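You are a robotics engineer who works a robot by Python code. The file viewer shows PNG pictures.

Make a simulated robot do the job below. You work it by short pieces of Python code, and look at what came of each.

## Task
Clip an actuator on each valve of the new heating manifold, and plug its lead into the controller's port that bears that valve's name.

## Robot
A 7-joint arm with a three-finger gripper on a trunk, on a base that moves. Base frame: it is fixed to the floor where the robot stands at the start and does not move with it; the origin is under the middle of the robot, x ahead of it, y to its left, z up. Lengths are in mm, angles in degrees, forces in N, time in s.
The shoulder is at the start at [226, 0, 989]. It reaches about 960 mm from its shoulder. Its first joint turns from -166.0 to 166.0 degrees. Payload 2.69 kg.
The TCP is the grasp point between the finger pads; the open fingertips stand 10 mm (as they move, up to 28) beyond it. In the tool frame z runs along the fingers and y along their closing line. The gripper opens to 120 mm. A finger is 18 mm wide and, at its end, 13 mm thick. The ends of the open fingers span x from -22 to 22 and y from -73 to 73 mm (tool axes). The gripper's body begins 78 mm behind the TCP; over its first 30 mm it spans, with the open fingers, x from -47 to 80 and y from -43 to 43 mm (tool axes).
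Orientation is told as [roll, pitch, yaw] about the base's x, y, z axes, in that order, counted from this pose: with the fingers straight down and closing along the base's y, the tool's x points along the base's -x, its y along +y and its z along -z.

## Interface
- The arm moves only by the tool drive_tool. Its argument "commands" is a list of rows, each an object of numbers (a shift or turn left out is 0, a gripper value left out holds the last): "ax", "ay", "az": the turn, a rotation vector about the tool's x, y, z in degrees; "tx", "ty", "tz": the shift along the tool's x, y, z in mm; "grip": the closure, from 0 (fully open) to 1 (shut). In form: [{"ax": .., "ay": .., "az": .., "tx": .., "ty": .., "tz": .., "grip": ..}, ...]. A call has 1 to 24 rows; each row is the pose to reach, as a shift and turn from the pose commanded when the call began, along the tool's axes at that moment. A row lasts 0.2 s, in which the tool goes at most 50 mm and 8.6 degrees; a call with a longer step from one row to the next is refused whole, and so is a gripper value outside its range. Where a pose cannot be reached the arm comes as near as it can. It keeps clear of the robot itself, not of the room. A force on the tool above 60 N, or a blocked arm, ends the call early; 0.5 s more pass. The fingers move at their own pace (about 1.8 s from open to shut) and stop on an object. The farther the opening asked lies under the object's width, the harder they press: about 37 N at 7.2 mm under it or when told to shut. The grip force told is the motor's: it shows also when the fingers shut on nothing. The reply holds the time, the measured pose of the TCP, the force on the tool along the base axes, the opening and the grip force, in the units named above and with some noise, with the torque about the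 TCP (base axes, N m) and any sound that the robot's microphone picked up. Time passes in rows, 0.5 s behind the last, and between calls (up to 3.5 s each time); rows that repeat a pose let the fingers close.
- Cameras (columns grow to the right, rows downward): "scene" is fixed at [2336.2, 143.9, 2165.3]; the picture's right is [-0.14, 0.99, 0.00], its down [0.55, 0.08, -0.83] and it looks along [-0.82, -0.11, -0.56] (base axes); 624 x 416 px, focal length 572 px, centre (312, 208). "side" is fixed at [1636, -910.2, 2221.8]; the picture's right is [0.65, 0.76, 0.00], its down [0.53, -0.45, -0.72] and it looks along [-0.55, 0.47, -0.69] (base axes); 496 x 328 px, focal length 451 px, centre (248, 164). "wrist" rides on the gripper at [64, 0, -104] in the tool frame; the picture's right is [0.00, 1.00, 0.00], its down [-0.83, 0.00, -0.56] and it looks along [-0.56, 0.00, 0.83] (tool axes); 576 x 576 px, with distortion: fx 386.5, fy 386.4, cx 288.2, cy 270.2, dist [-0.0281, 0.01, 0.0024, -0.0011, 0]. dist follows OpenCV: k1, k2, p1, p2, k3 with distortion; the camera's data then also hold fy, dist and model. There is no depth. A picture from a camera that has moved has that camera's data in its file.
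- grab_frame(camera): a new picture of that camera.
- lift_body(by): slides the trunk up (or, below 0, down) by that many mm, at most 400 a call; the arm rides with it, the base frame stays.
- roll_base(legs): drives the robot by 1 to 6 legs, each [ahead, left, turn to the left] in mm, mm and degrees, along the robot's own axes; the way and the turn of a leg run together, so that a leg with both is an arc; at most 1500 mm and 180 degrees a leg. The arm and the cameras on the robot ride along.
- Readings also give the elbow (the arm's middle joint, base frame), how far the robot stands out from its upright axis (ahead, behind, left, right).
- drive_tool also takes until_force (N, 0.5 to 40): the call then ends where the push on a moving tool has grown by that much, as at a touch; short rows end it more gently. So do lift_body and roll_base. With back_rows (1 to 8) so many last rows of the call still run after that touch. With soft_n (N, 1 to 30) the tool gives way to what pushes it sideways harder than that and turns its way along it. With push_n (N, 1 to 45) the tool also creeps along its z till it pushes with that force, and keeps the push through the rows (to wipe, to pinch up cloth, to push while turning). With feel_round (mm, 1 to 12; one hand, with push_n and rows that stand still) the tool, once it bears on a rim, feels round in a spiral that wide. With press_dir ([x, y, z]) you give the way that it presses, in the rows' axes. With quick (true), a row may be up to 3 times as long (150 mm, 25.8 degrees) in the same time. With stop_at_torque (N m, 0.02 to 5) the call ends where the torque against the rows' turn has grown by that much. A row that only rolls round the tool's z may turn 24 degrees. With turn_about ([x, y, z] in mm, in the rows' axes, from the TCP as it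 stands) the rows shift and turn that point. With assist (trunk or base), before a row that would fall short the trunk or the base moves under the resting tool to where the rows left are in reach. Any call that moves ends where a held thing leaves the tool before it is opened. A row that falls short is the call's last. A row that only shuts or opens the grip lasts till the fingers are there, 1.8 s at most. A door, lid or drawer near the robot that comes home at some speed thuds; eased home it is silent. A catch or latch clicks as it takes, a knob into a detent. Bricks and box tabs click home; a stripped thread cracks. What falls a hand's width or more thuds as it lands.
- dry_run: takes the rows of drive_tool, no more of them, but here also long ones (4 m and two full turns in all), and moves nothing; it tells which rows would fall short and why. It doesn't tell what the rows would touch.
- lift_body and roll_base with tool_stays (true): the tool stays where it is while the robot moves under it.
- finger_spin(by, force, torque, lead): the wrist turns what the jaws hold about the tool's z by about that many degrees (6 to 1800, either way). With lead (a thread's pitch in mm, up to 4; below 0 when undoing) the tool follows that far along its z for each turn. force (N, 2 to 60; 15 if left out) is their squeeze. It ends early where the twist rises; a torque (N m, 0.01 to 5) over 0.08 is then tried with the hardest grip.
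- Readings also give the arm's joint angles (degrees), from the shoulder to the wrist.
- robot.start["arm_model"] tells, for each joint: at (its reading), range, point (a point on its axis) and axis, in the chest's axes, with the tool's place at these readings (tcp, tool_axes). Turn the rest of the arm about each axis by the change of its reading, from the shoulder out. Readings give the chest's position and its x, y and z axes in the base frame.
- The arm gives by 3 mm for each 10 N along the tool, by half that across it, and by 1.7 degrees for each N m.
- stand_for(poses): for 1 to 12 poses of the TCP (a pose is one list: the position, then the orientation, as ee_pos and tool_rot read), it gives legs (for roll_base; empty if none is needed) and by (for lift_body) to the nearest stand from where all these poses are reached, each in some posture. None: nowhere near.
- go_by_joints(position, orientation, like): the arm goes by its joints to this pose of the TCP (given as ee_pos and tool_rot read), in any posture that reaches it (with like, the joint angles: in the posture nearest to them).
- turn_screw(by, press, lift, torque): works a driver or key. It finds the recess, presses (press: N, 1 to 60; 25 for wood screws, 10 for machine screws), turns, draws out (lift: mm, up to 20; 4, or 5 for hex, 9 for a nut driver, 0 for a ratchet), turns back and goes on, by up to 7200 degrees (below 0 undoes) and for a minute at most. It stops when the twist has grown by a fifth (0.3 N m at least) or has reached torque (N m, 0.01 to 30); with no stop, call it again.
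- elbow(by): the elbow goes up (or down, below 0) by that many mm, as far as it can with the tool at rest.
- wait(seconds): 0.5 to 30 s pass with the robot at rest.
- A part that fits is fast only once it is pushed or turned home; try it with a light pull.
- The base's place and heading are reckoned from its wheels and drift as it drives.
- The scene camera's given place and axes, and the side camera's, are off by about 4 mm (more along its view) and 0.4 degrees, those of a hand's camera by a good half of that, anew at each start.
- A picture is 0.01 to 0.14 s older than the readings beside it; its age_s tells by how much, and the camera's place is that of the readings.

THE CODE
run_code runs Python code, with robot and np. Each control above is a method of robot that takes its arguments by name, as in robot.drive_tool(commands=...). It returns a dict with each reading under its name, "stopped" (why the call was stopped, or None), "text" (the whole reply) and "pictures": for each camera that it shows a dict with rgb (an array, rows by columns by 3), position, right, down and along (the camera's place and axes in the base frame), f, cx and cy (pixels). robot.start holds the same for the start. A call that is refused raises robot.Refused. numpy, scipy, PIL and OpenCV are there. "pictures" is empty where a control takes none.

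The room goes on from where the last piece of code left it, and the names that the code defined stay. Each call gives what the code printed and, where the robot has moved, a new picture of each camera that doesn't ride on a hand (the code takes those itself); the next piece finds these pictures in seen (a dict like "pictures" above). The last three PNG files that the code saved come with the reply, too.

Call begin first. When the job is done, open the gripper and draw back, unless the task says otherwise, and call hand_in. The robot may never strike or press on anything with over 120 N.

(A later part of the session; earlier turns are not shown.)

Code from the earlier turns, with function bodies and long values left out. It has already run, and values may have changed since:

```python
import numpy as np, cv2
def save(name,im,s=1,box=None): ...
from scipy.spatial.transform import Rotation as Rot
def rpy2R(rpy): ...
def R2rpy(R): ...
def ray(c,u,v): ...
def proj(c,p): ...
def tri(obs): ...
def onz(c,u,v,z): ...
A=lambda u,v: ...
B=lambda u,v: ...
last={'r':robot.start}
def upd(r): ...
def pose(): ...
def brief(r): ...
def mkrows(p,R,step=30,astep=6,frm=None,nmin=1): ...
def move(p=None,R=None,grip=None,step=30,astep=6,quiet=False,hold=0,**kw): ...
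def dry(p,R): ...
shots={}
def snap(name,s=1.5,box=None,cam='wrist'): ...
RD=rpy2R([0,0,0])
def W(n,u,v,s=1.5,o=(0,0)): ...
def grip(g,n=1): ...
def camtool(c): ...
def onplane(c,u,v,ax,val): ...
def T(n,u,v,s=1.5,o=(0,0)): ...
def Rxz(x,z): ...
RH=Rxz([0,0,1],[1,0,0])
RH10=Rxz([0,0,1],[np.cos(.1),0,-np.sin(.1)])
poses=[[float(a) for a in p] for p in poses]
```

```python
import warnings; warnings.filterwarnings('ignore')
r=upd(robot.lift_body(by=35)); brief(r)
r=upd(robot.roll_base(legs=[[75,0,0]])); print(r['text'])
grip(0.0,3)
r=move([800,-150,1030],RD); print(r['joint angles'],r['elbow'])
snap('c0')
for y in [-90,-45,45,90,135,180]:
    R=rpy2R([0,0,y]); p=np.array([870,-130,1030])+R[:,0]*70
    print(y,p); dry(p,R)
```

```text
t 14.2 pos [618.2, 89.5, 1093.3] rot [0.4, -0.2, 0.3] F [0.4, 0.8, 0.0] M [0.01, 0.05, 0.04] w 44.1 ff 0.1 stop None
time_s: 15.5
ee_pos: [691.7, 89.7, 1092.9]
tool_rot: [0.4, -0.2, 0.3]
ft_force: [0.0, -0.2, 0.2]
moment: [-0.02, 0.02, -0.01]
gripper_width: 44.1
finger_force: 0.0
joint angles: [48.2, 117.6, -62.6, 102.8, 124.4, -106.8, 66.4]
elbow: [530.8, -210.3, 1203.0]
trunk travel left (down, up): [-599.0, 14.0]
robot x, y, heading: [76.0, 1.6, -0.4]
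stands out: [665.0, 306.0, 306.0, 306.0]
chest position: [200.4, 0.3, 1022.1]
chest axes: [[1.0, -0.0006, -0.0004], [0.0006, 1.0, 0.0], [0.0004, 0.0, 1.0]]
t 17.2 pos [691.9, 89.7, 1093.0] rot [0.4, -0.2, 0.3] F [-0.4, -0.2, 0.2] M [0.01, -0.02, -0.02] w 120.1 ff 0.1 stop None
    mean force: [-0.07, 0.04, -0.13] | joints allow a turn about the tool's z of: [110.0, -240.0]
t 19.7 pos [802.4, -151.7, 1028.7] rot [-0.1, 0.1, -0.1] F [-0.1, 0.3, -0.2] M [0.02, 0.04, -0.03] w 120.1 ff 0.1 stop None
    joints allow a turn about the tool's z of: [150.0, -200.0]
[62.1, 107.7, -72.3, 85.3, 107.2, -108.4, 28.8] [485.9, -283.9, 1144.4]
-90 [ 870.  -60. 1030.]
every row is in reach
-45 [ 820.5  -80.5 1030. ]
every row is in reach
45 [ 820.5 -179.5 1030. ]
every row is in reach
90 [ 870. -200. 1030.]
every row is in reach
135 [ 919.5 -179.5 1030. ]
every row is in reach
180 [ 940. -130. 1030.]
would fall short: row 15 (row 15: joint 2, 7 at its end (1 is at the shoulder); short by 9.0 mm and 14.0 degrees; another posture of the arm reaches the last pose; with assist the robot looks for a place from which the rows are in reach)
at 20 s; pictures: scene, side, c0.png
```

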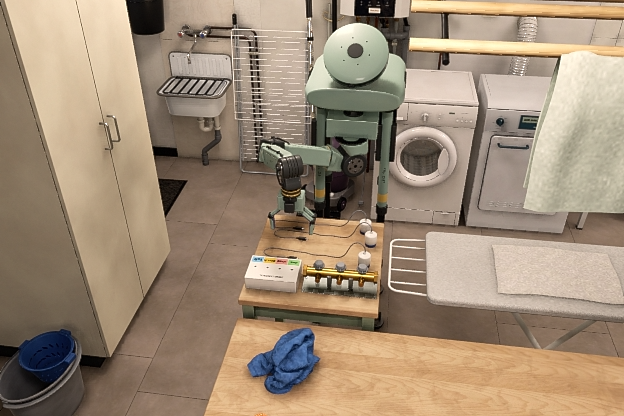

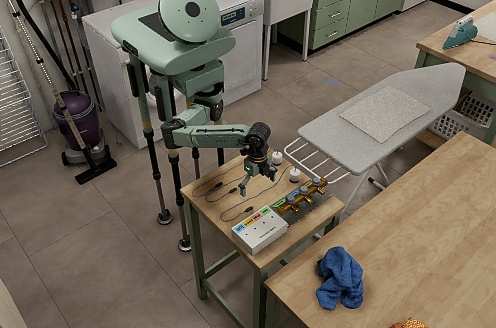

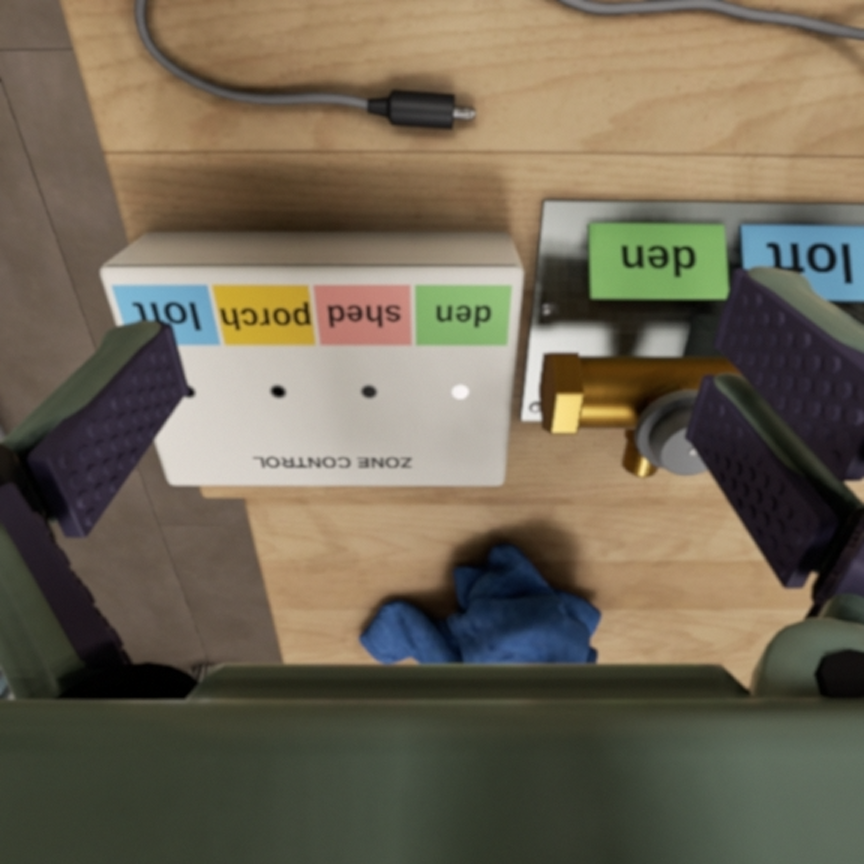

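```python
def snap(name,s=1.5,box=None,cam='wrist',settle=True):
    if settle: upd(robot.wait(seconds=0.5))
    c=dict(robot.grab_frame(camera=cam)['pictures'][cam])
    c['tcp'],c['R']=pose(); c['q']=last['r']['joint angles']; c['r']={k:v for k,v in last['r'].items() if k!='pictures'}
    shots[name]=c
    if s: save(name,c['rgb'],s,box)
    return c
cal=[]
views=[(0,[800,-110,1060]),(0,[850,-190,1000]),(-45,[820,-60,1050]),(-90,[880,-50,1050]),(-90,[860,60,1060]),(-45,[820,-130,1020]),(0,[800,20,1060]),(45,[820,-180,1040]),(90,[880,-230,1020]),(135,[910,-200,1030]),(90,[880,-120,1040]),(90,[870,-40,1050])]
for i,(y,p) in enumerate(views):
    r=move(p,rpy2R([0,0,y]),quiet=True)
    c=snap('k%d'%i,0); cal.append('k%d'%i)
    d=camtool(c); print(i,r['ee_pos'],c['tcp'],c['r']['tool_rot'],d['position'],d['along']*100,d['right']*100)
def sheet(names,cols=3,s=0.75,out='a'):
    ims=[cv2.resize(shots[n]['rgb'][:450],None,fx=s,fy=s,interpolation=cv2.INTER_AREA) for n in names]
    while len(ims)%cols: ims.append(ims[0]*0)
    save(out,np.vstack([np.hstack(ims[i:i+cols]) for i in range(0,len(ims),cols)]))
sheet(cal)
```

```text
0 [797.9, -109.1, 1061.3] [ 798.  -109.3 1061. ] [-0.2, 0.0, -0.1] [  61.6     0.32 -106.7 ] [-55.69   0.12  83.06] [  0.39 100.     0.12]
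1 [849.8, -189.6, 1001.9] [ 850.  -189.9 1001.8] [0.0, -0.3, 0.4] [  62.25   -0.26 -105.23] [-55.65   0.25  83.08] [  0.42 100.    -0.01]
2 [821.7, -60.1, 1049.2] [ 821.7  -60.2 1049.2] [0.0, 0.5, -45.2] [  63.85    0.35 -104.75] [-55.57   0.29  83.14] [  0.63 100.     0.07]
3 [880.0, -49.8, 1050.9] [ 879.7  -49.8 1051.3] [0.1, -0.1, -90.1] [  64.12    1.37 -104.71] [-55.62   0.34  83.1 ] [  0.45 100.    -0.12]
4 [859.5, 60.7, 1058.7] [ 859.8   60.6 1058.8] [0.1, -0.1, -90.2] [  64.42   -0.54 -104.41] [-55.74   0.52  83.03] [  0.56 100.    -0.24]
5 [820.6, -129.3, 1021.3] [ 820.6 -129.  1021.3] [-0.2, 0.1, -44.6] [  63.61    0.01 -103.99] [-55.59   0.22  83.11] [  0.45 100.     0.03]
6 [800.0, 19.0, 1058.7] [ 800.1   18.6 1058.5] [-0.2, -0.2, -0.1] [  62.93    0.32 -105.62] [-55.45   0.43  83.21] [  0.5  100.    -0.19]
7 [819.0, -179.7, 1039.6] [ 818.9 -179.7 1039.8] [0.1, 0.0, 45.1] [  62.16   -1.05 -105.2 ] [-55.79   0.49  82.99] [ 0.5  99.99 -0.26]
8 [881.2, -229.3, 1019.9] [ 880.8 -229.6 1020.1] [0.0, -0.3, 89.9] [  63.75   -1.81 -104.64] [-55.47   0.07  83.21] [  0.49 100.     0.25]
9 [910.6, -200.3, 1028.9] [ 910.5 -200.6 1029.1] [0.1, 0.3, 135.0] [  64.4    -2.01 -105.17] [-55.52   0.32  83.17] [  0.58 100.    -0.  ]
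10 [880.5, -119.7, 1040.5] [ 880.6 -119.6 1040.6] [-0.1, 0.1, 89.9] [  64.58   -0.3  -105.29] [-55.62   0.24  83.11] [  0.55 100.     0.08]
11 [867.9, -39.3, 1050.5] [ 867.9  -39.6 1050.6] [0.0, -0.3, 90.0] [  63.45   -2.2  -104.83] [-55.56   0.    83.15] [  0.39 100.     0.25]
at 46 s; pictures: scene, side, a.png
```

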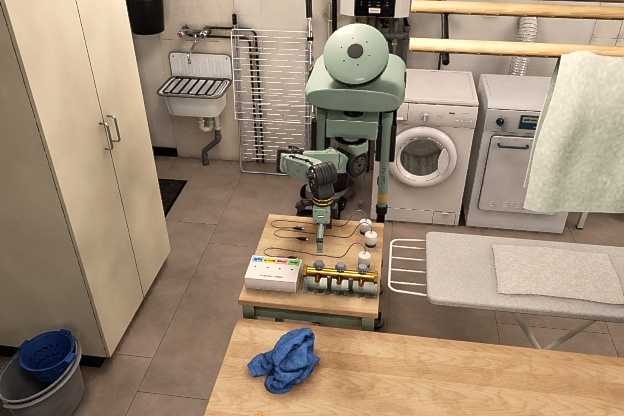

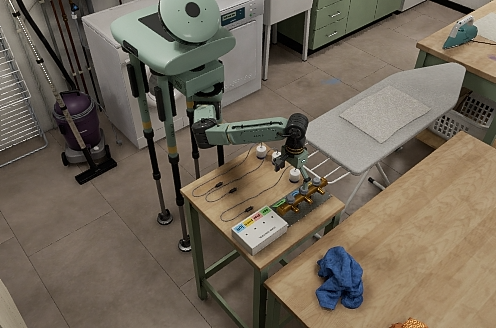

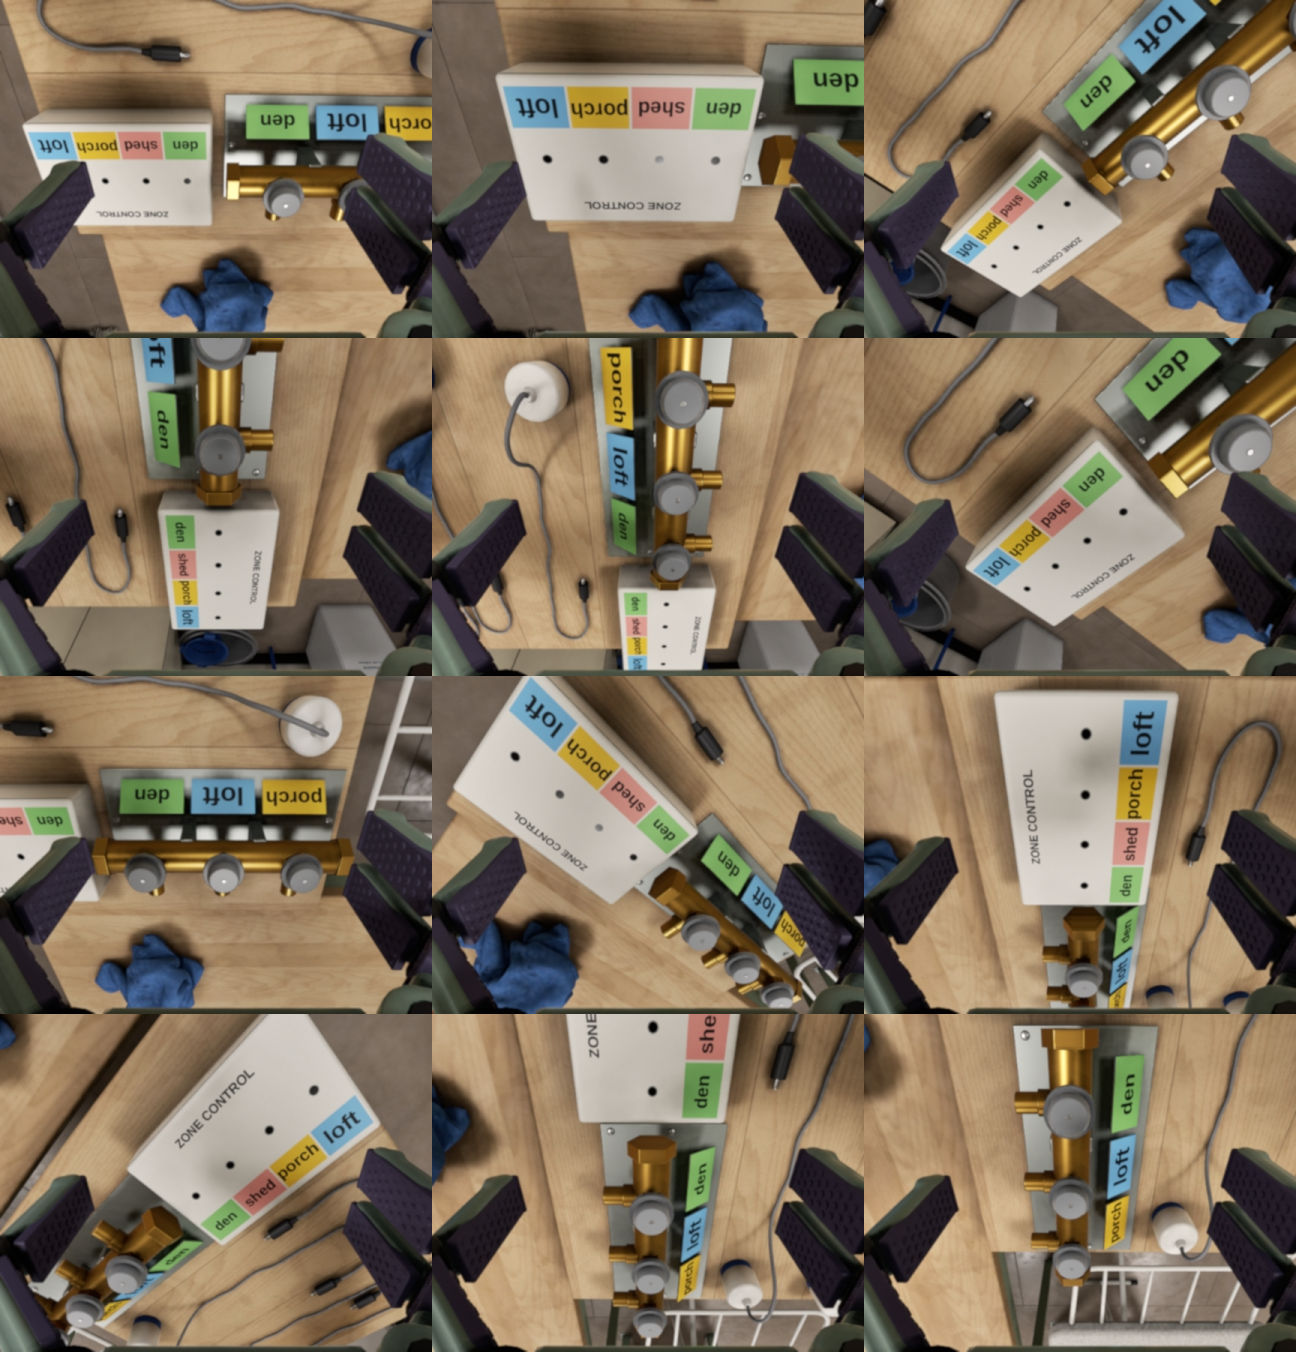

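```python
from scipy.optimize import least_squares
pts={'ploft':[882,-262.5,909.5],'pporch':[882,-221,909.5],'pshed':[882,-179.3,909.5],'pden':[882,-137.6,909.5],'vden':[883.2,-45.9,952],'vloft':[883.2,25.5,952],'vporch':[883,97.5,952]}
def blob(c,uv,sgn,rad,sig):
    g=c['rgb'].astype(np.float32).mean(2)
    d=sgn*(cv2.GaussianBlur(g,(0,0),sig)-cv2.GaussianBlur(g,(0,0),sig*1.8))
    u,v=np.round(uv).astype(int)
    if u<rad+2 or v<rad+2 or u>573-rad or v>440-rad: return None
    w=d[v-rad:v+rad+1,u-rad:u+rad+1]; j,i=np.unravel_index(w.argmax(),w.shape)
    U,V=u-rad+i,v-rad+j
    du=0.5*(d[V,U-1]-d[V,U+1])/(d[V,U-1]-2*d[V,U]+d[V,U+1]); dv=0.5*(d[V-1,U]-d[V+1,U])/(d[V-1,U]-2*d[V,U]+d[V+1,U])
    return np.array([U+du,V+dv]),w.max()
obs=[];tiles=[]
for n in ['c0']+cal:
    c=shots[n];row=[]
    for k,p in pts.items():
        uv=proj(c,p); dist=np.linalg.norm(np.array(p)-c['position'])
        b=blob(c,uv,-1 if k[0]=='p' else 1,int(7*386/dist),(1.9 if k[0]=='p' else 0.8)*386/dist)
        t=np.zeros((100,100,3),np.uint8)
        if b is not None:
            t=cv2.resize(cv2.getRectSubPix(c['rgb'],(50,50),tuple(map(float,b[0]))),(100,100)); cv2.circle(t,(50,50),1,(255,0,0),-1)
            cv2.putText(t,n+' %d'%b[1],(2,12),0,.4,(0,160,0),1)
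            obs.append((n,k,b[0],b[1]))
        row.append(t)
    tiles.append(np.vstack(row))
save('a',np.hstack(tiles))
```

```text
at 46 s; pictures: a.png
```

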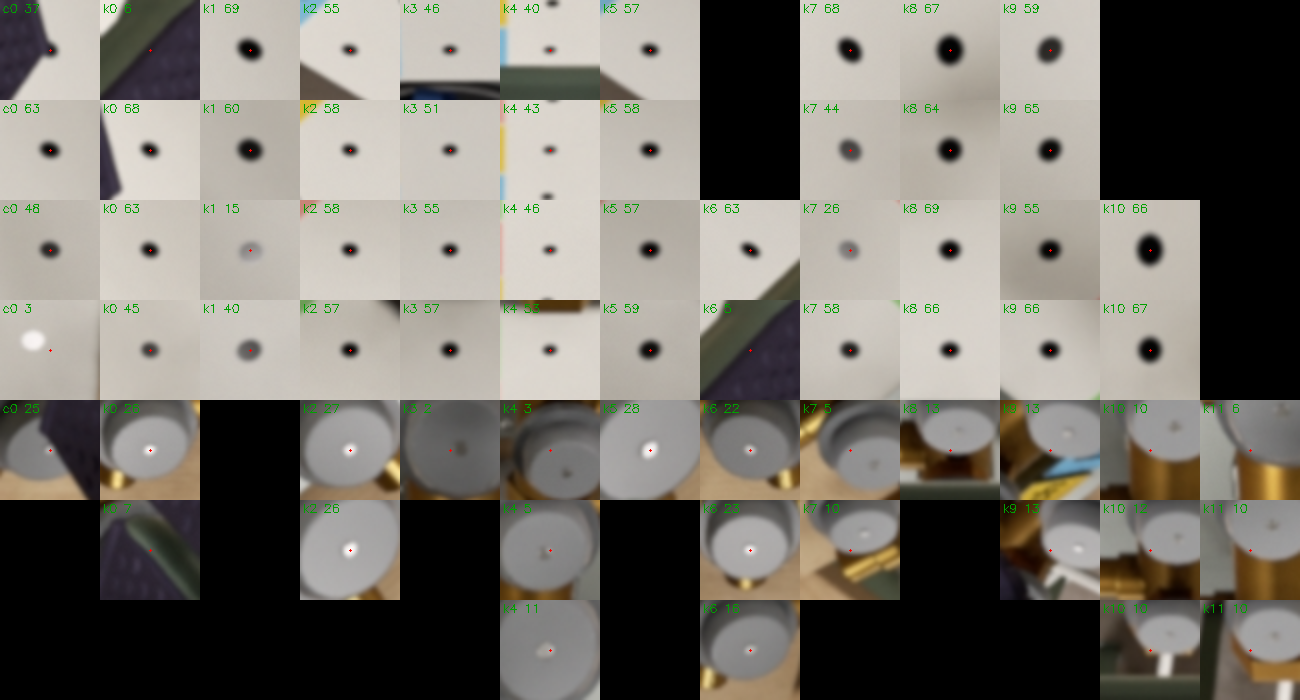

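```python
good=[o for o in obs if (o[1][0]=='p' and o[3]>14 and not(o[0]=='c0' and o[1]=='ploft')) or (o[1][0]=='v' and o[0] in('k0','k2','k5','k6') and o[3]>15)]
keys=list(pts)
def corr(c,x):
    M=np.c_[c['right'],c['down'],c['along']]; U,_,Vt=np.linalg.svd(M); M=U@Vt
    d=dict(c); d['position']=c['position']+M@x[:3]; M2=M@Rot.from_rotvec(x[3:6],degrees=True).as_matrix()
    d['right'],d['down'],d['along']=M2.T
    if len(x)>6: d['f']=c['f']*(1+x[6]/100); d['fy']=c['fy']*(1+x[6]/100)
    return d
def fromtcp(c):
    d=dict(c);R=c['R'];d['position']=c['tcp']+R@np.array([64,0,-104.])
    d['right']=R@[0,1,0.];d['down']=R@np.array([-.831,0,-.556]);d['along']=R@np.array([-.556,0,.831]);return d
for name,fn in [('given',lambda c:c),('tcp',fromtcp)]:
  for nx in (6,7):
    def res(x):
        cs={n:corr(fn(shots[n]),x[:nx]) for n in ['c0']+cal}
        return np.concatenate([proj(cs[n],x[nx+3*keys.index(k):nx+3+3*keys.index(k)])-uv for n,k,uv,_ in good]+[x[:3]/10,x[3:6]/1.0,(x[nx:]-np.ravel(list(pts.values())))/30])
    s=least_squares(res,np.r_[np.zeros(nx),np.ravel(list(pts.values()))])
    print(name,'rms',np.sqrt(np.mean(s.fun[:2*len(good)]**2)),s.x[:nx]); print(s.x[nx:].reshape(-1,3))
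    if name=='given' and nx==6: XG=s.x
    if name=='tcp' and nx==6: XT=s.x
```

```text
given rms 0.8137488951354611 [-2.05  3.94 -6.21  0.1  -0.07 -0.09]
[[ 881.56 -267.18  915.04]
 [ 881.54 -225.19  915.36]
 [ 881.23 -183.39  915.18]
 [ 881.3  -141.21  915.38]
 [ 881.34  -48.66  959.81]
 [ 883.55   23.62  955.37]
 [ 884.9    97.6   953.33]]
given rms 0.7645709462772146 [-2.3   6.95 -3.96  0.33 -0.01 -0.13 -2.24]
[[ 881.58 -266.96  919.24]
 [ 881.54 -225.21  919.22]
 [ 881.21 -183.4   918.97]
 [ 881.34 -141.19  918.93]
 [ 881.86  -48.95  962.67]
 [ 884.7    23.73  957.1 ]
 [ 886.33   98.75  954.72]]
tcp rms 0.6073212967518157 [-2.57 -0.96  0.63 -0.14  0.07 -0.16]
[[ 879.68 -267.09  907.82]
 [ 879.78 -225.29  907.8 ]
 [ 879.85 -183.39  907.53]
 [ 879.98 -141.47  907.59]
 [ 880.35  -49.39  951.94]
 [ 883.5    22.46  946.76]
 [ 881.33   94.27  949.66]]
tcp rms 0.6000899546287721 [-2.66  0.11  1.41 -0.06  0.1  -0.17 -0.79]
[[ 879.69 -267.03  909.27]
 [ 879.78 -225.31  909.13]
 [ 879.85 -183.4   908.83]
 [ 880.   -141.46  908.82]
 [ 880.5   -49.49  952.99]
 [ 883.87   22.5   947.43]
 [ 881.83   94.66  950.14]]
at 46 s; pictures: none, as the robot has not moved
```

```python
XC=XT[:6].copy()
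def C(n): return corr(fromtcp(shots[n]),XC)
def projN(c,Pn):
    q=np.asarray(Pn,float)-c['position']; q=np.c_[q@c['right'],q@c['down'],q@c['along']]
    x=q[:,0]/q[:,2];y=q[:,1]/q[:,2];k1,k2,p1,p2,k3=c['dist'];r2=x*x+y*y;f=1+k1*r2+k2*r2*r2
    return np.c_[c['cx']+c['f']*(x*f+2*p1*x*y+p2*(r2+2*x*x)),c['cy']+c['fy']*(y*f+p1*(r2+2*y*y)+2*p2*x*y)]
def rect(c,cen,half=25,s=5,grid=10,hy=None):
    # top view: picture up = +x, picture left = +y
    hy=hy or half
    a=(np.arange(int(2*half*s))+.5)/s-half; b=(np.arange(int(2*hy*s))+.5)/s-hy
    X,Y=np.meshgrid(cen[0]-a,cen[1]-b,indexing='ij')
    uv=projN(c,np.c_[X.ravel(),Y.ravel(),np.full(X.size,cen[2])]).reshape(*X.shape,2).astype(np.float32)
    return cv2.remap(c['rgb'],uv[...,0],uv[...,1],cv2.INTER_CUBIC)
V={'den':np.array([880.4,-50,949]),'loft':np.array([880.6,22,949]),'porch':np.array([880.8,94,949])}
use={'den':['k0','k2','k3','k4','k5','k6','k10','k11'],'loft':['k2','k4','k6','k7','k9','k10','k11','k3'],'porch':['k4','k6','k7','k10','k11','k11','k11','k11']}
rows=[]
for k in V:
    row=[]
    for n in use[k]:
        t=rect(C(n),V[k],20,4); cv2.circle(t,(80,80),1,(255,0,0),-1); cv2.circle(t,(80,80),54,(255,0,0),1); cv2.putText(t,n,(2,12),0,.4,(0,255,0),1); row.append(t)
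    rows.append(np.hstack(row))
save('a',np.vstack(rows))
```

```text
at 46 s; pictures: a.png
```

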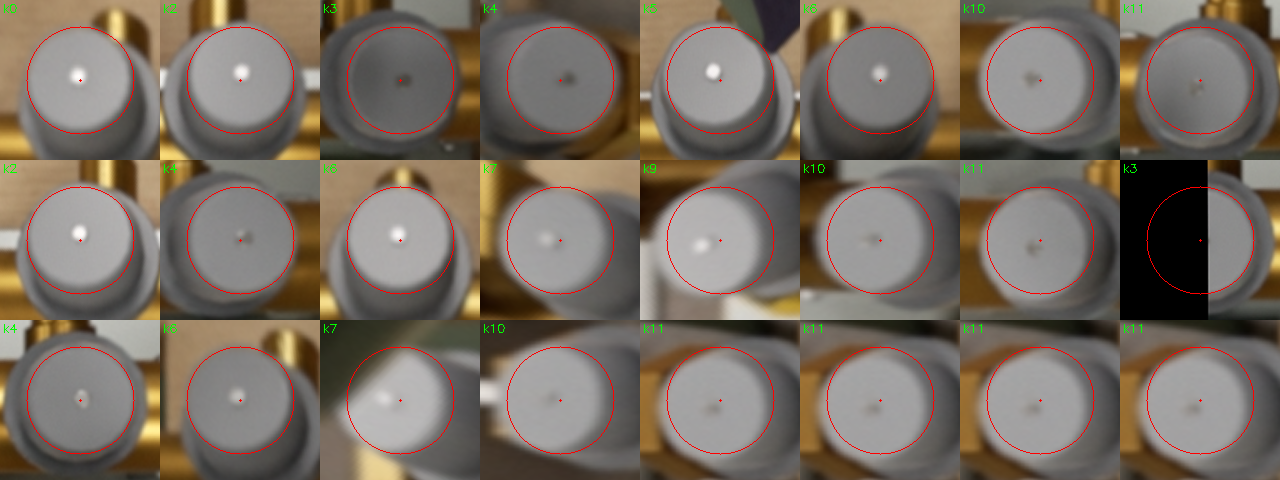

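```python
V={'den':np.array([880.3,-49.7,950.5]),'loft':np.array([880.4,22.4,950.5]),'porch':np.array([880.5,94.4,950.5])}
PORT={'loft':np.array([879.7,-267.1,908]),'porch':np.array([879.8,-225.3,908]),'shed':np.array([879.9,-183.4,908]),'den':np.array([880,-141.5,908])}
R90=rpy2R([0,0,90]);Rm90=rpy2R([0,0,-90])
move([765,20,1060],R90,quiet=True); snap('m0',0)
move([620,40,1060],R90,quiet=True); snap('m1',0)
move([640,80,1060],rpy2R([0,0,0]),quiet=True); snap('m2',0)
move([630,130,1060],Rm90,quiet=True); snap('m3',0)
move([760,130,1050],Rm90); snap('m4',0)
sheet(['m0','m1','m2','m3','m4'],3,0.75)
AC={1:np.array([565,85,907]),2:np.array([640,110,907]),3:np.array([763,95,907])}
use={1:['m1','m2','m3','m3'],2:['m0','m1','m2','m3'],3:['m0','k4','k6','m4']}
rows=[]
for k in AC:
    row=[]
    for n in use[k]:
        t=rect(C(n),AC[k],35,4); cv2.circle(t,(140,140),1,(255,0,0),-1); cv2.circle(t,(140,140),88,(255,0,0),1); cv2.putText(t,n,(2,12),0,.4,(0,255,0),1); row.append(t)
    rows.append(np.hstack(row))
save('b',np.vstack(rows))
```

```text
t 59.2 pos [761.8, 130.0, 1050.0] rot [0.1, -0.1, -89.8] F [0.1, 1.1, -0.4] M [0.01, -0.02, 0.0] w 120.1 ff 0.0 stop None
    joints allow a turn about the tool's z of: [20.0, -330.0]
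at 60 s; pictures: scene, side, a.png, b.png
```

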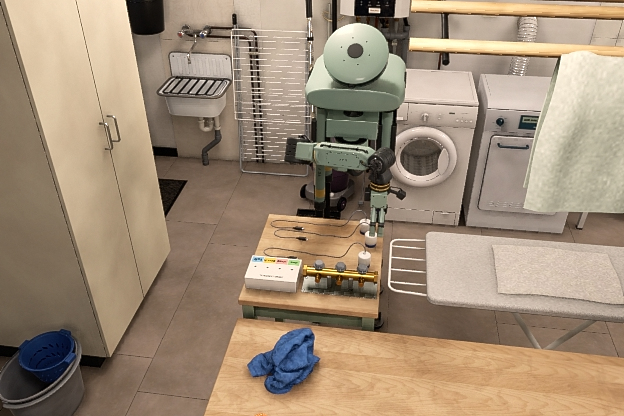

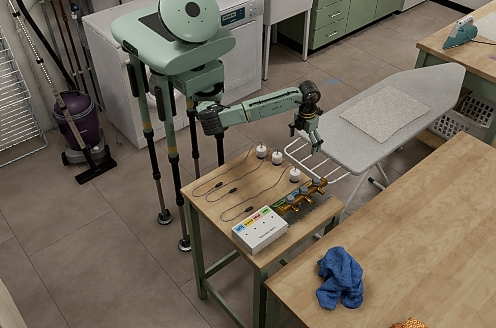

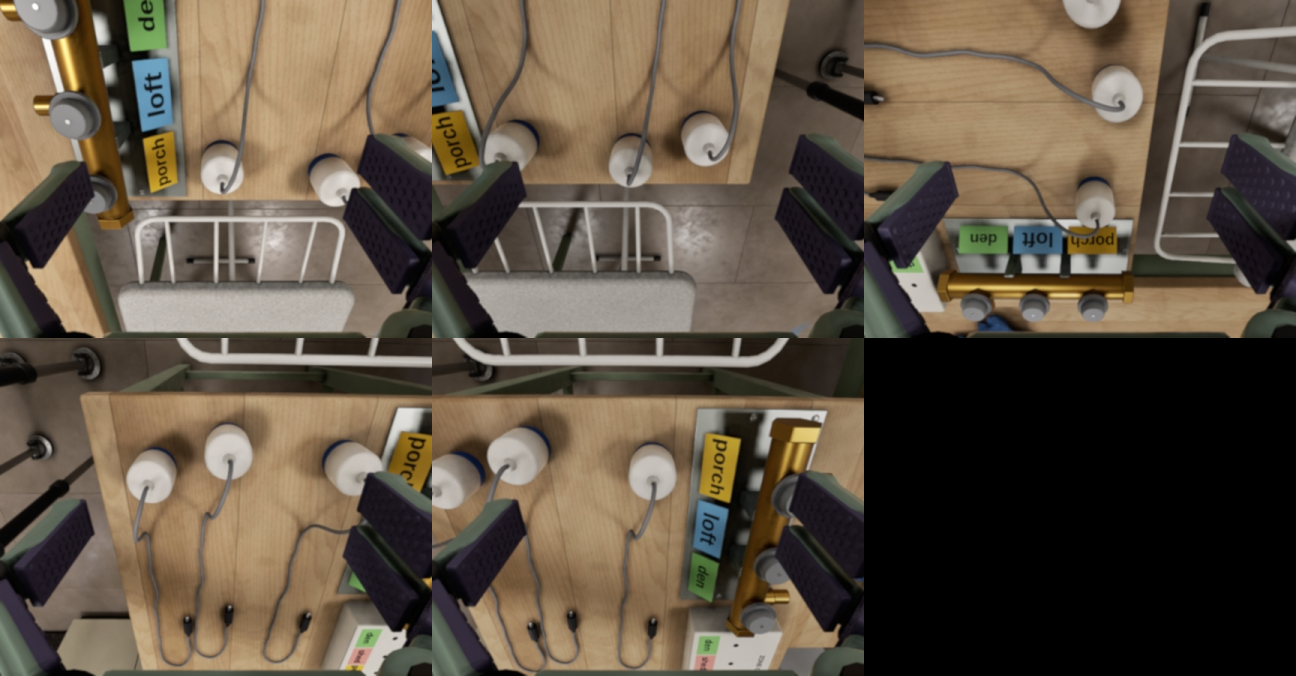

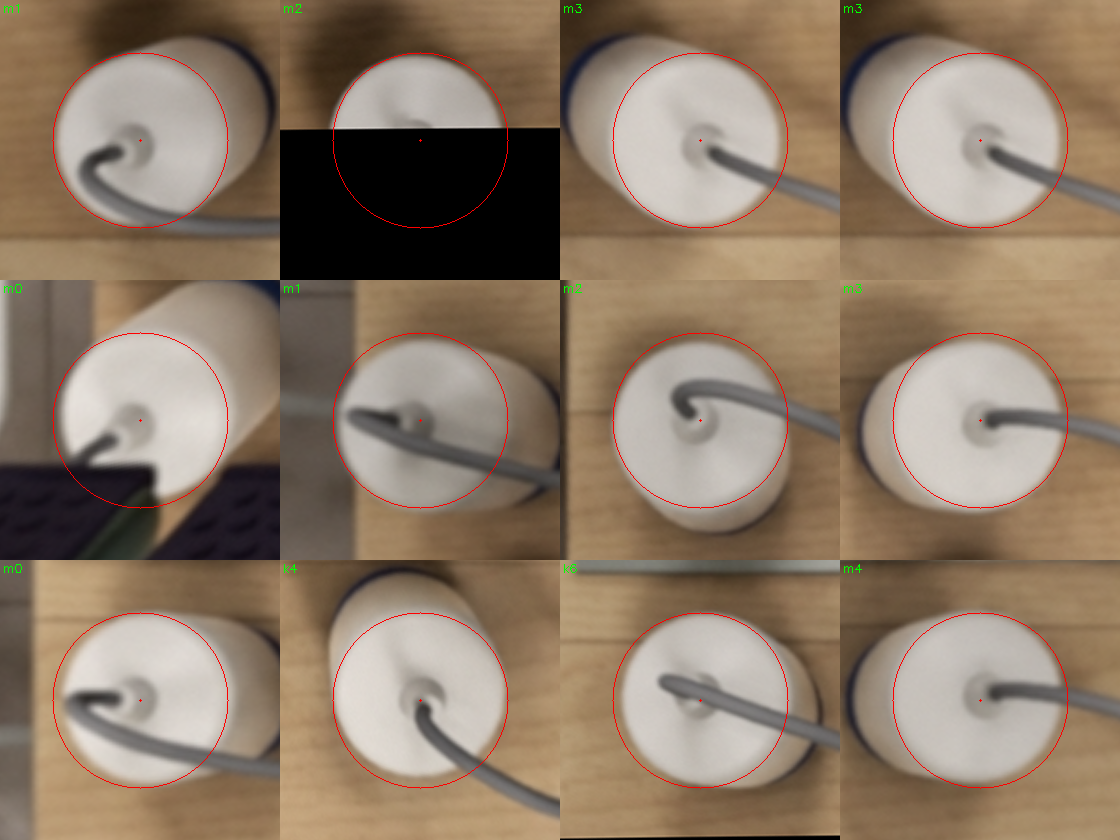

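```python
AC={1:np.array([565.3,85.6,906]),2:np.array([639.3,110.3,906]),3:np.array([763.8,95.3,906])}
def goto(p,R,tol=0.5,n=3,**kw):
    r=move(p,R,quiet=True,**kw)
    for i in range(n):
        q,Q=pose()
        if r['stopped'] or (np.linalg.norm(q-p)<tol and Rot.from_matrix(Q.T@R).magnitude()<np.radians(.3)): break
        r=move(p,R,quiet=True,hold=1)
    brief(r); return r
goto(np.r_[AC[3][:2],965],Rm90,grip=0.42)
snap('n0')
```

```text
t 62.3 pos [762.8, 94.6, 963.3] rot [0.2, 0.2, -89.7] F [0.5, 0.2, -1.4] M [0.01, 0.01, -0.03] w 69.4 ff 0.0 stop None
    joints allow a turn about the tool's z of: [20.0, -330.0]
at 63 s; pictures: scene, side, n0.png
```

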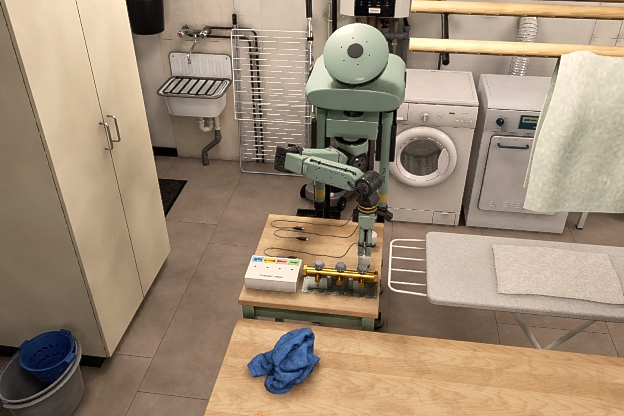

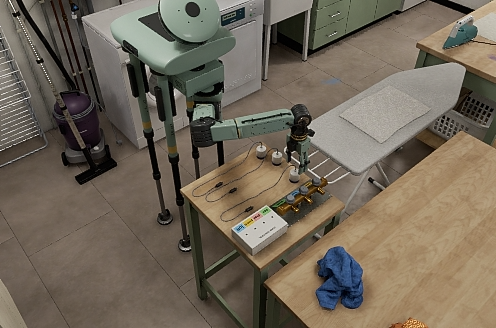

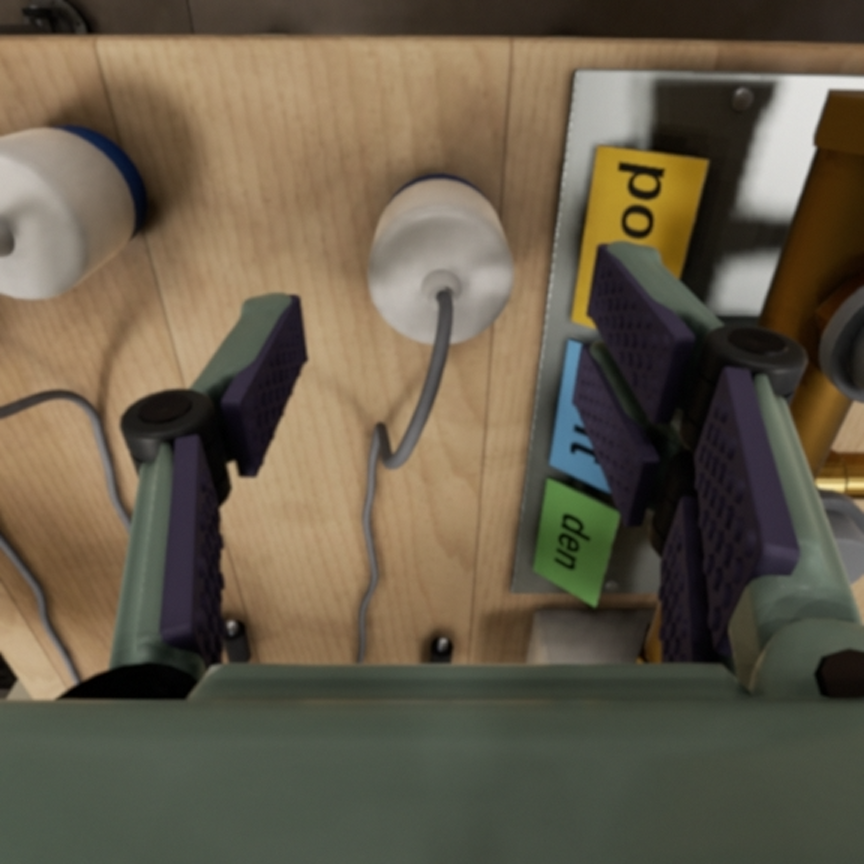

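```python
def rel(d=(0,0,0),a=(0,0,0),n=1,hold=0,grip=None,quiet=False,**kw):
    # shift d and turn a (rotation vector, deg) in base axes, from the commanded pose
    p,R=pose(); t=R.T@np.array(d,float); av=R.T@np.array(a,float)
    rows=[dict(zip(['tx','ty','tz','ax','ay','az'],map(float,np.r_[t,av]*min(1,(i+1)/n)))) for i in range(n+hold)]
    if grip is not None:
        for q in rows:q['grip']=float(grip)
    r=upd(robot.drive_tool(commands=rows,**kw))
    if not quiet: brief(r)
    return r
for d in [(0,0,0),(0,0,0),(0,0,1),(0,0,1),(0,0,-1),(0,0,-1),(1,0,0),(1,0,0),(-1,0,0),(0,1,0),(0,1,0),(0,-1,0),(0,0,0)]:
    r=rel(d,hold=1,quiet=True); r2=upd(robot.wait(seconds=0.5)); print(d,r['ee_pos'],r['tool_rot'],r2['ee_pos'],r2['tool_rot'],r2['joint angles'])
```

```text
(0, 0, 0) [762.9, 94.6, 963.3] [0.2, 0.2, -89.7] [762.9, 94.6, 963.3] [0.2, 0.2, -89.7] [43.8, 111.1, -79.9, 103.0, 112.8, -94.2, 151.8]
(0, 0, 0) [762.9, 94.6, 963.3] [0.2, 0.2, -89.7] [762.9, 94.6, 963.3] [0.2, 0.2, -89.7] [43.8, 111.1, -79.9, 103.0, 112.8, -94.2, 151.8]
(0, 0, 1) [762.9, 94.6, 963.3] [0.2, 0.2, -89.7] [762.9, 94.6, 963.3] [0.2, 0.2, -89.7] [43.8, 111.1, -79.9, 103.0, 112.8, -94.2, 151.8]
(0, 0, 1) [762.5, 95.8, 964.7] [0.3, 0.2, -89.7] [762.5, 95.8, 964.7] [0.2, 0.2, -89.7] [43.8, 111.2, -79.8, 102.9, 112.8, -94.3, 151.7]
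(0, 0, -1) [762.9, 95.0, 962.7] [0.2, 0.2, -89.7] [762.9, 95.0, 962.7] [0.2, 0.2, -89.7] [43.8, 111.1, -79.9, 103.0, 112.7, -94.3, 151.8]
(0, 0, -1) [762.8, 95.8, 962.6] [0.2, 0.2, -89.7] [762.8, 95.8, 962.6] [0.2, 0.2, -89.7] [43.8, 111.0, -80.0, 103.1, 112.7, -94.2, 151.8]
(1, 0, 0) [766.1, 94.1, 962.5] [0.2, 0.2, -89.7] [766.1, 94.1, 962.5] [0.2, 0.2, -89.7] [43.7, 111.0, -80.0, 102.8, 112.6, -94.2, 151.6]
(1, 0, 0) [766.1, 94.1, 962.5] [0.2, 0.2, -89.7] [766.1, 94.1, 962.5] [0.2, 0.2, -89.7] [43.7, 111.0, -80.0, 102.8, 112.6, -94.2, 151.6]
(-1, 0, 0) [766.1, 94.1, 962.5] [0.2, 0.2, -89.7] [766.1, 94.1, 962.5] [0.2, 0.2, -89.7] [43.7, 111.0, -80.0, 102.8, 112.6, -94.2, 151.6]
(0, 1, 0) [766.1, 94.1, 962.5] [0.2, 0.2, -89.7] [766.1, 94.1, 962.5] [0.2, 0.2, -89.7] [43.7, 111.0, -80.0, 102.8, 112.6, -94.2, 151.6]
(0, 1, 0) [764.3, 95.8, 962.9] [0.2, 0.2, -89.7] [764.2, 95.8, 962.7] [0.2, 0.2, -89.7] [43.5, 111.0, -80.0, 102.7, 112.6, -94.3, 151.8]
(0, -1, 0) [764.4, 94.5, 962.6] [0.3, 0.2, -90.0] [764.4, 94.5, 962.6] [0.2, 0.3, -89.8] [43.7, 111.0, -80.0, 102.7, 112.6, -94.3, 151.7]
(0, 0, 0) [764.4, 94.5, 962.6] [0.2, 0.3, -89.8] [764.4, 94.5, 962.6] [0.2, 0.3, -89.8] [43.6, 111.0, -80.0, 102.7, 112.6, -94.3, 151.7]
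at 76 s; pictures: scene, side
```

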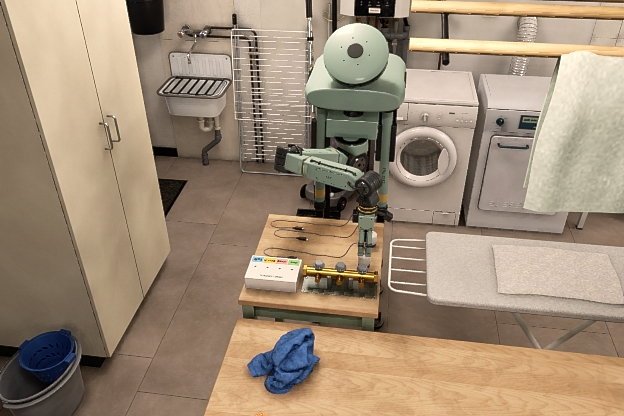

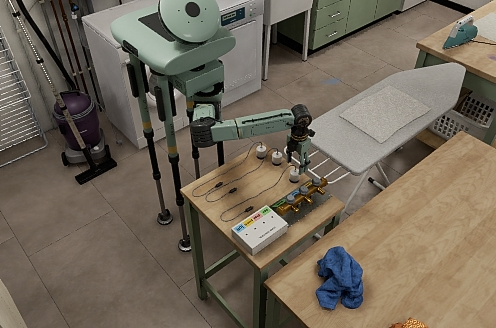

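```python
def shift(c0,c1,cen,z,half=30):
    cc=corr(fromtcp(c0),XC); a=rect(cc,np.r_[cen,z],half,4); cc2=dict(cc); cc2['rgb']=c1['rgb']; b=rect(cc2,np.r_[cen,z],half,4)
    ga,gb=[cv2.cvtColor(i,cv2.COLOR_RGB2GRAY).astype(np.float32) for i in (a,b)]
    M=np.eye(2,3,dtype=np.float32); _,M=cv2.findTransformECC(ga,gb,M,cv2.MOTION_TRANSLATION,(3,100,1e-6))
    return np.array([M[1,2],M[0,2]])/4
c0=snap('t0',0); tot=np.zeros(3)
for d in [(1,0,0),(1,0,0),(1,0,0),(-1,0,0),(-1,0,0),(-1,0,0),(0,.5,0),(0,.5,0),(0,1,0),(0,-.5,0),(0,-.5,0),(0,-1,0)]:
    r=rel(d,hold=1,quiet=True); c1=snap('t1',0); tot+=d
    print(tot,'read',c1['tcp']-c0['tcp'],'cam',c1['position']-c0['position'],'seen',shift(c0,c1,AC[3][:2],906,24))
```

```text
[1. 0. 0.] read [0.3 1.2 1.5] cam [-0.4 -0.2 -0.3] seen [1.04 0.1 ]
[2. 0. 0.] read [2.3 1.4 0.5] cam [0.6 0.5 0.7] seen [2.04 0.29]
[3. 0. 0.] read [ 3.   1.6 -0.6] cam [2.2 0.5 0. ] seen [3.08 0.39]
[2. 0. 0.] read [ 2.  -0.3  0.8] cam [ 0.8 -0.4 -0.9] seen [2.02 0.26]
[1. 0. 0.] read [ 0.4  1.9 -1.3] cam [-0.6  0.1  0.8] seen [0.98 0.14]
[0. 0. 0.] read [-0.4  1.7  0.7] cam [-1.2 -0.6  0.6] seen [-0.03  0.01]
[0.  0.5 0. ] read [0.4 1.1 1.3] cam [-2.5  0.5  0.3] seen [-0.18  0.75]
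[0. 1. 0.] read [ 0.   3.3 -0.3] cam [-0.4  1.7  1.1] seen [-0.33  1.54]
[0. 2. 0.] read [ 0.   3.2 -0.4] cam [-0.4  1.7  1. ] seen [-0.34  1.54]
[0.  1.5 0. ] read [ 0.   3.2 -0.3] cam [-0.4  1.7  1.1] seen [-0.34  1.54]
[0. 1. 0.] read [0.3 1.7 0.5] cam [-1.4  1.3 -0.7] seen [-0.2   0.76]
[0. 0. 0.] read [0.3 1.6 0.6] cam [-1.4  1.3 -0.6] seen [-0.18  0.75]
at 89 s; pictures: scene, side
```

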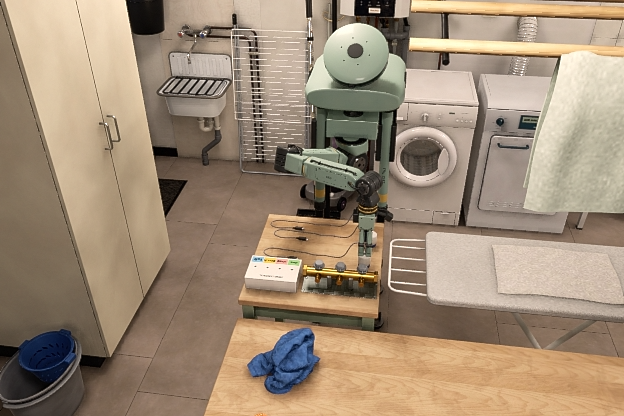

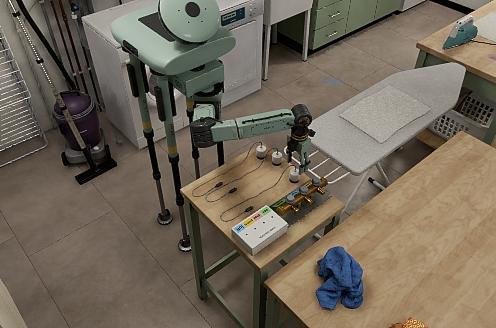

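```python
def ov(n,cen,rad,half=30,s=8,cross=None):
    c=C(n); t=rect(c,cen,half,s); m=int(half*s)
    cv2.circle(t,(m,m),1,(255,0,0),-1)
    for r_ in np.atleast_1d(rad): cv2.circle(t,(m,m),int(round(r_*s)),(255,0,0),1,cv2.LINE_AA)
    cv2.putText(t,n,(2,12),0,.4,(0,255,0),1); return t
c=snap('n1',0); print(c['tcp'])
save('a',ov('n1',np.r_[c['tcp'][:2],906],21.5,30,12))
```

```text
[764.7  96.1 963.1]
at 89 s; pictures: scene, side, a.png
```

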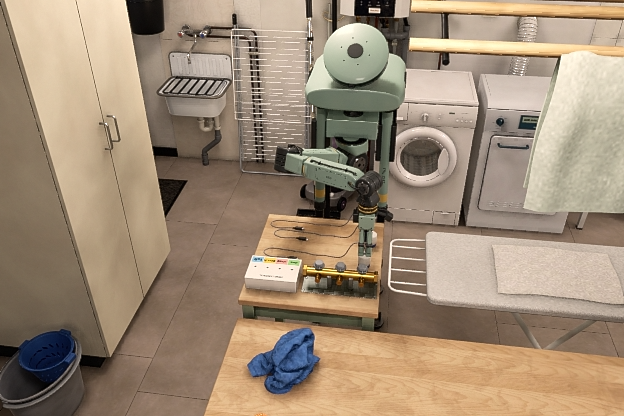

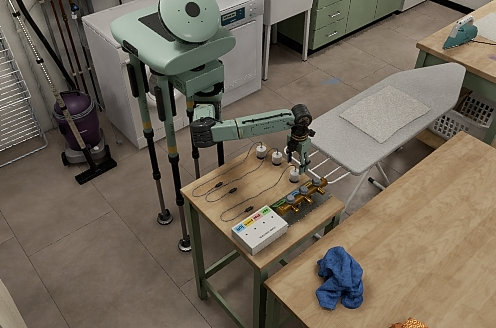

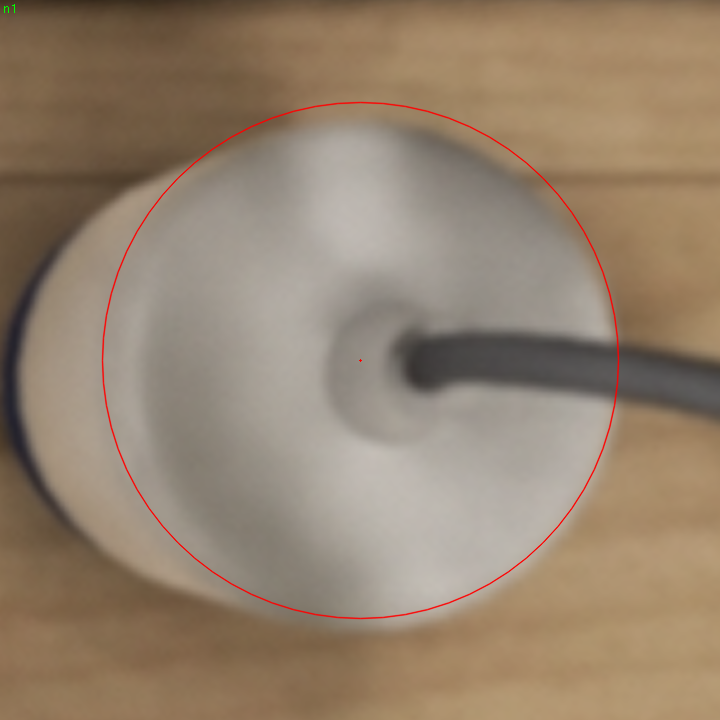

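```python
rel((-1.4,-0.3,-40),n=3,hold=1)
rel((0,0,-26),n=3,hold=1,until_force=6)
snap('n2')
grip(0.60,2); grip(1.0,3)
snap('n3')
```

```text
t 90.2 pos [764.0, 94.3, 923.3] rot [0.2, 0.1, -89.7] F [-0.6, 0.0, 0.7] M [-0.01, 0.03, -0.05] w 69.4 ff 0.1 stop None
    joints allow a turn about the tool's z of: [20.0, -330.0]
t 91.7 pos [763.1, 94.8, 897.9] rot [0.2, 0.1, -89.7] F [0.1, 0.6, 0.5] M [0.01, 0.0, -0.02] w 69.4 ff 0.0 stop None
    joints allow a turn about the tool's z of: [20.0, -330.0]
t 93.2 pos [763.3, 94.9, 898.2] rot [0.3, -0.2, -89.9] F [-1.4, 1.0, 0.1] M [-0.01, -0.01, -0.02] w 48.2 ff 0.1 stop None
    mean force: [-0.05, 0.09, -0.07] | joints allow a turn about the tool's z of: [20.0, -330.0]
t 94.6 pos [763.3, 94.9, 898.3] rot [0.2, -0.2, -89.9] F [0.1, -0.3, 0.7] M [0.01, -0.01, 0.0] w 43.2 ff 35.2 stop None
    mean force: [0.03, -0.01, 0.1] | joints allow a turn about the tool's z of: [20.0, -330.0]
at 95 s; pictures: scene, side, n2.png, n3.png
```

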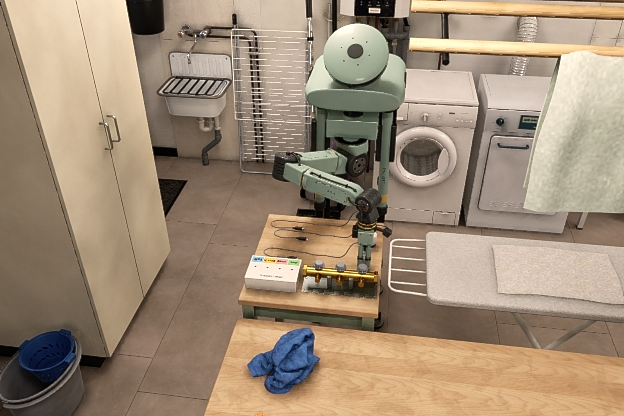

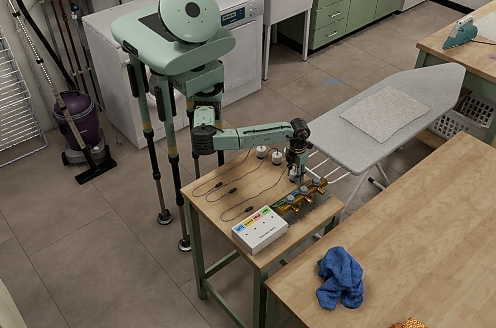

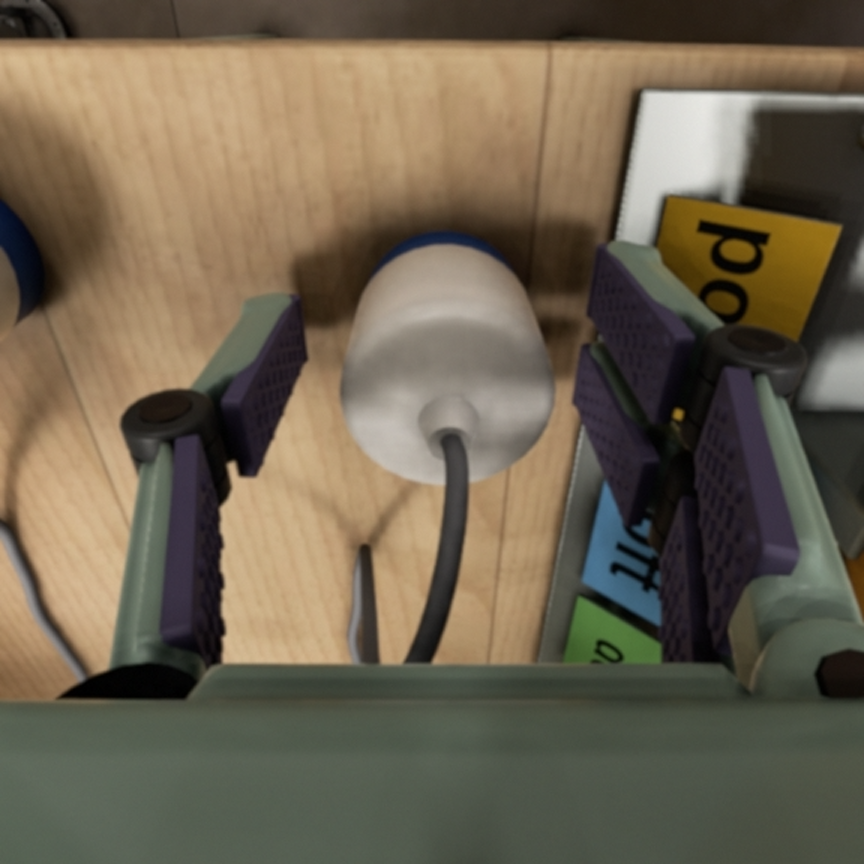

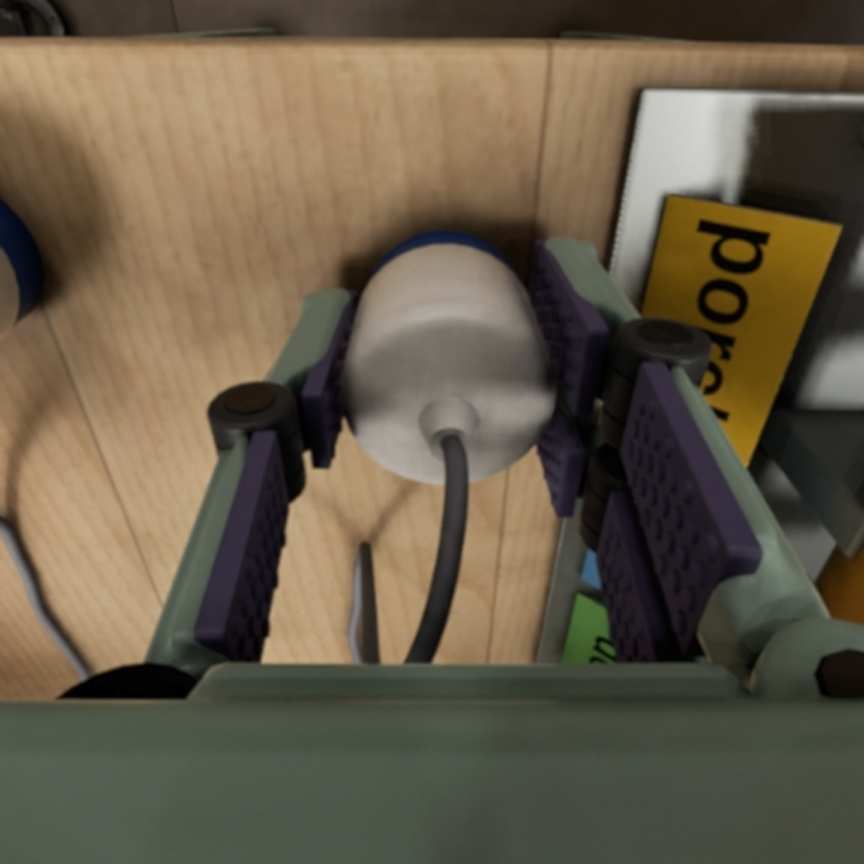

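```python
rel((0,0,115),n=6,hold=1)
move([880.3,-20,1013],Rm90,step=20,hold=1)
c=snap('n4'); print(c['tcp'])
save('a',np.hstack([ov('n3',np.r_[shots['n3']['tcp'][:2],906],21.25,30,8),ov('n4',np.r_[c['tcp'][:2],c['tcp'][2]+8],21.25,30,8),ov('n4',V['den'],13.75,30,8)]))
```

```text
t 96.7 pos [762.9, 93.2, 1012.0] rot [0.3, -0.2, -89.9] F [0.5, -0.2, -0.2] M [0.01, 0.0, -0.02] w 43.2 ff 35.2 stop None
    joints allow a turn about the tool's z of: [20.0, -320.0]
t 99.1 pos [880.4, -18.2, 1012.0] rot [0.4, 0.0, -90.2] F [0.1, 0.1, -0.5] M [-0.02, 0.0, 0.0] w 43.2 ff 35.4 stop None
    joints allow a turn about the tool's z of: [50.0, -300.0]
[ 880.2  -18.6 1012.7]
at 100 s; pictures: scene, side, n4.png, a.png
```

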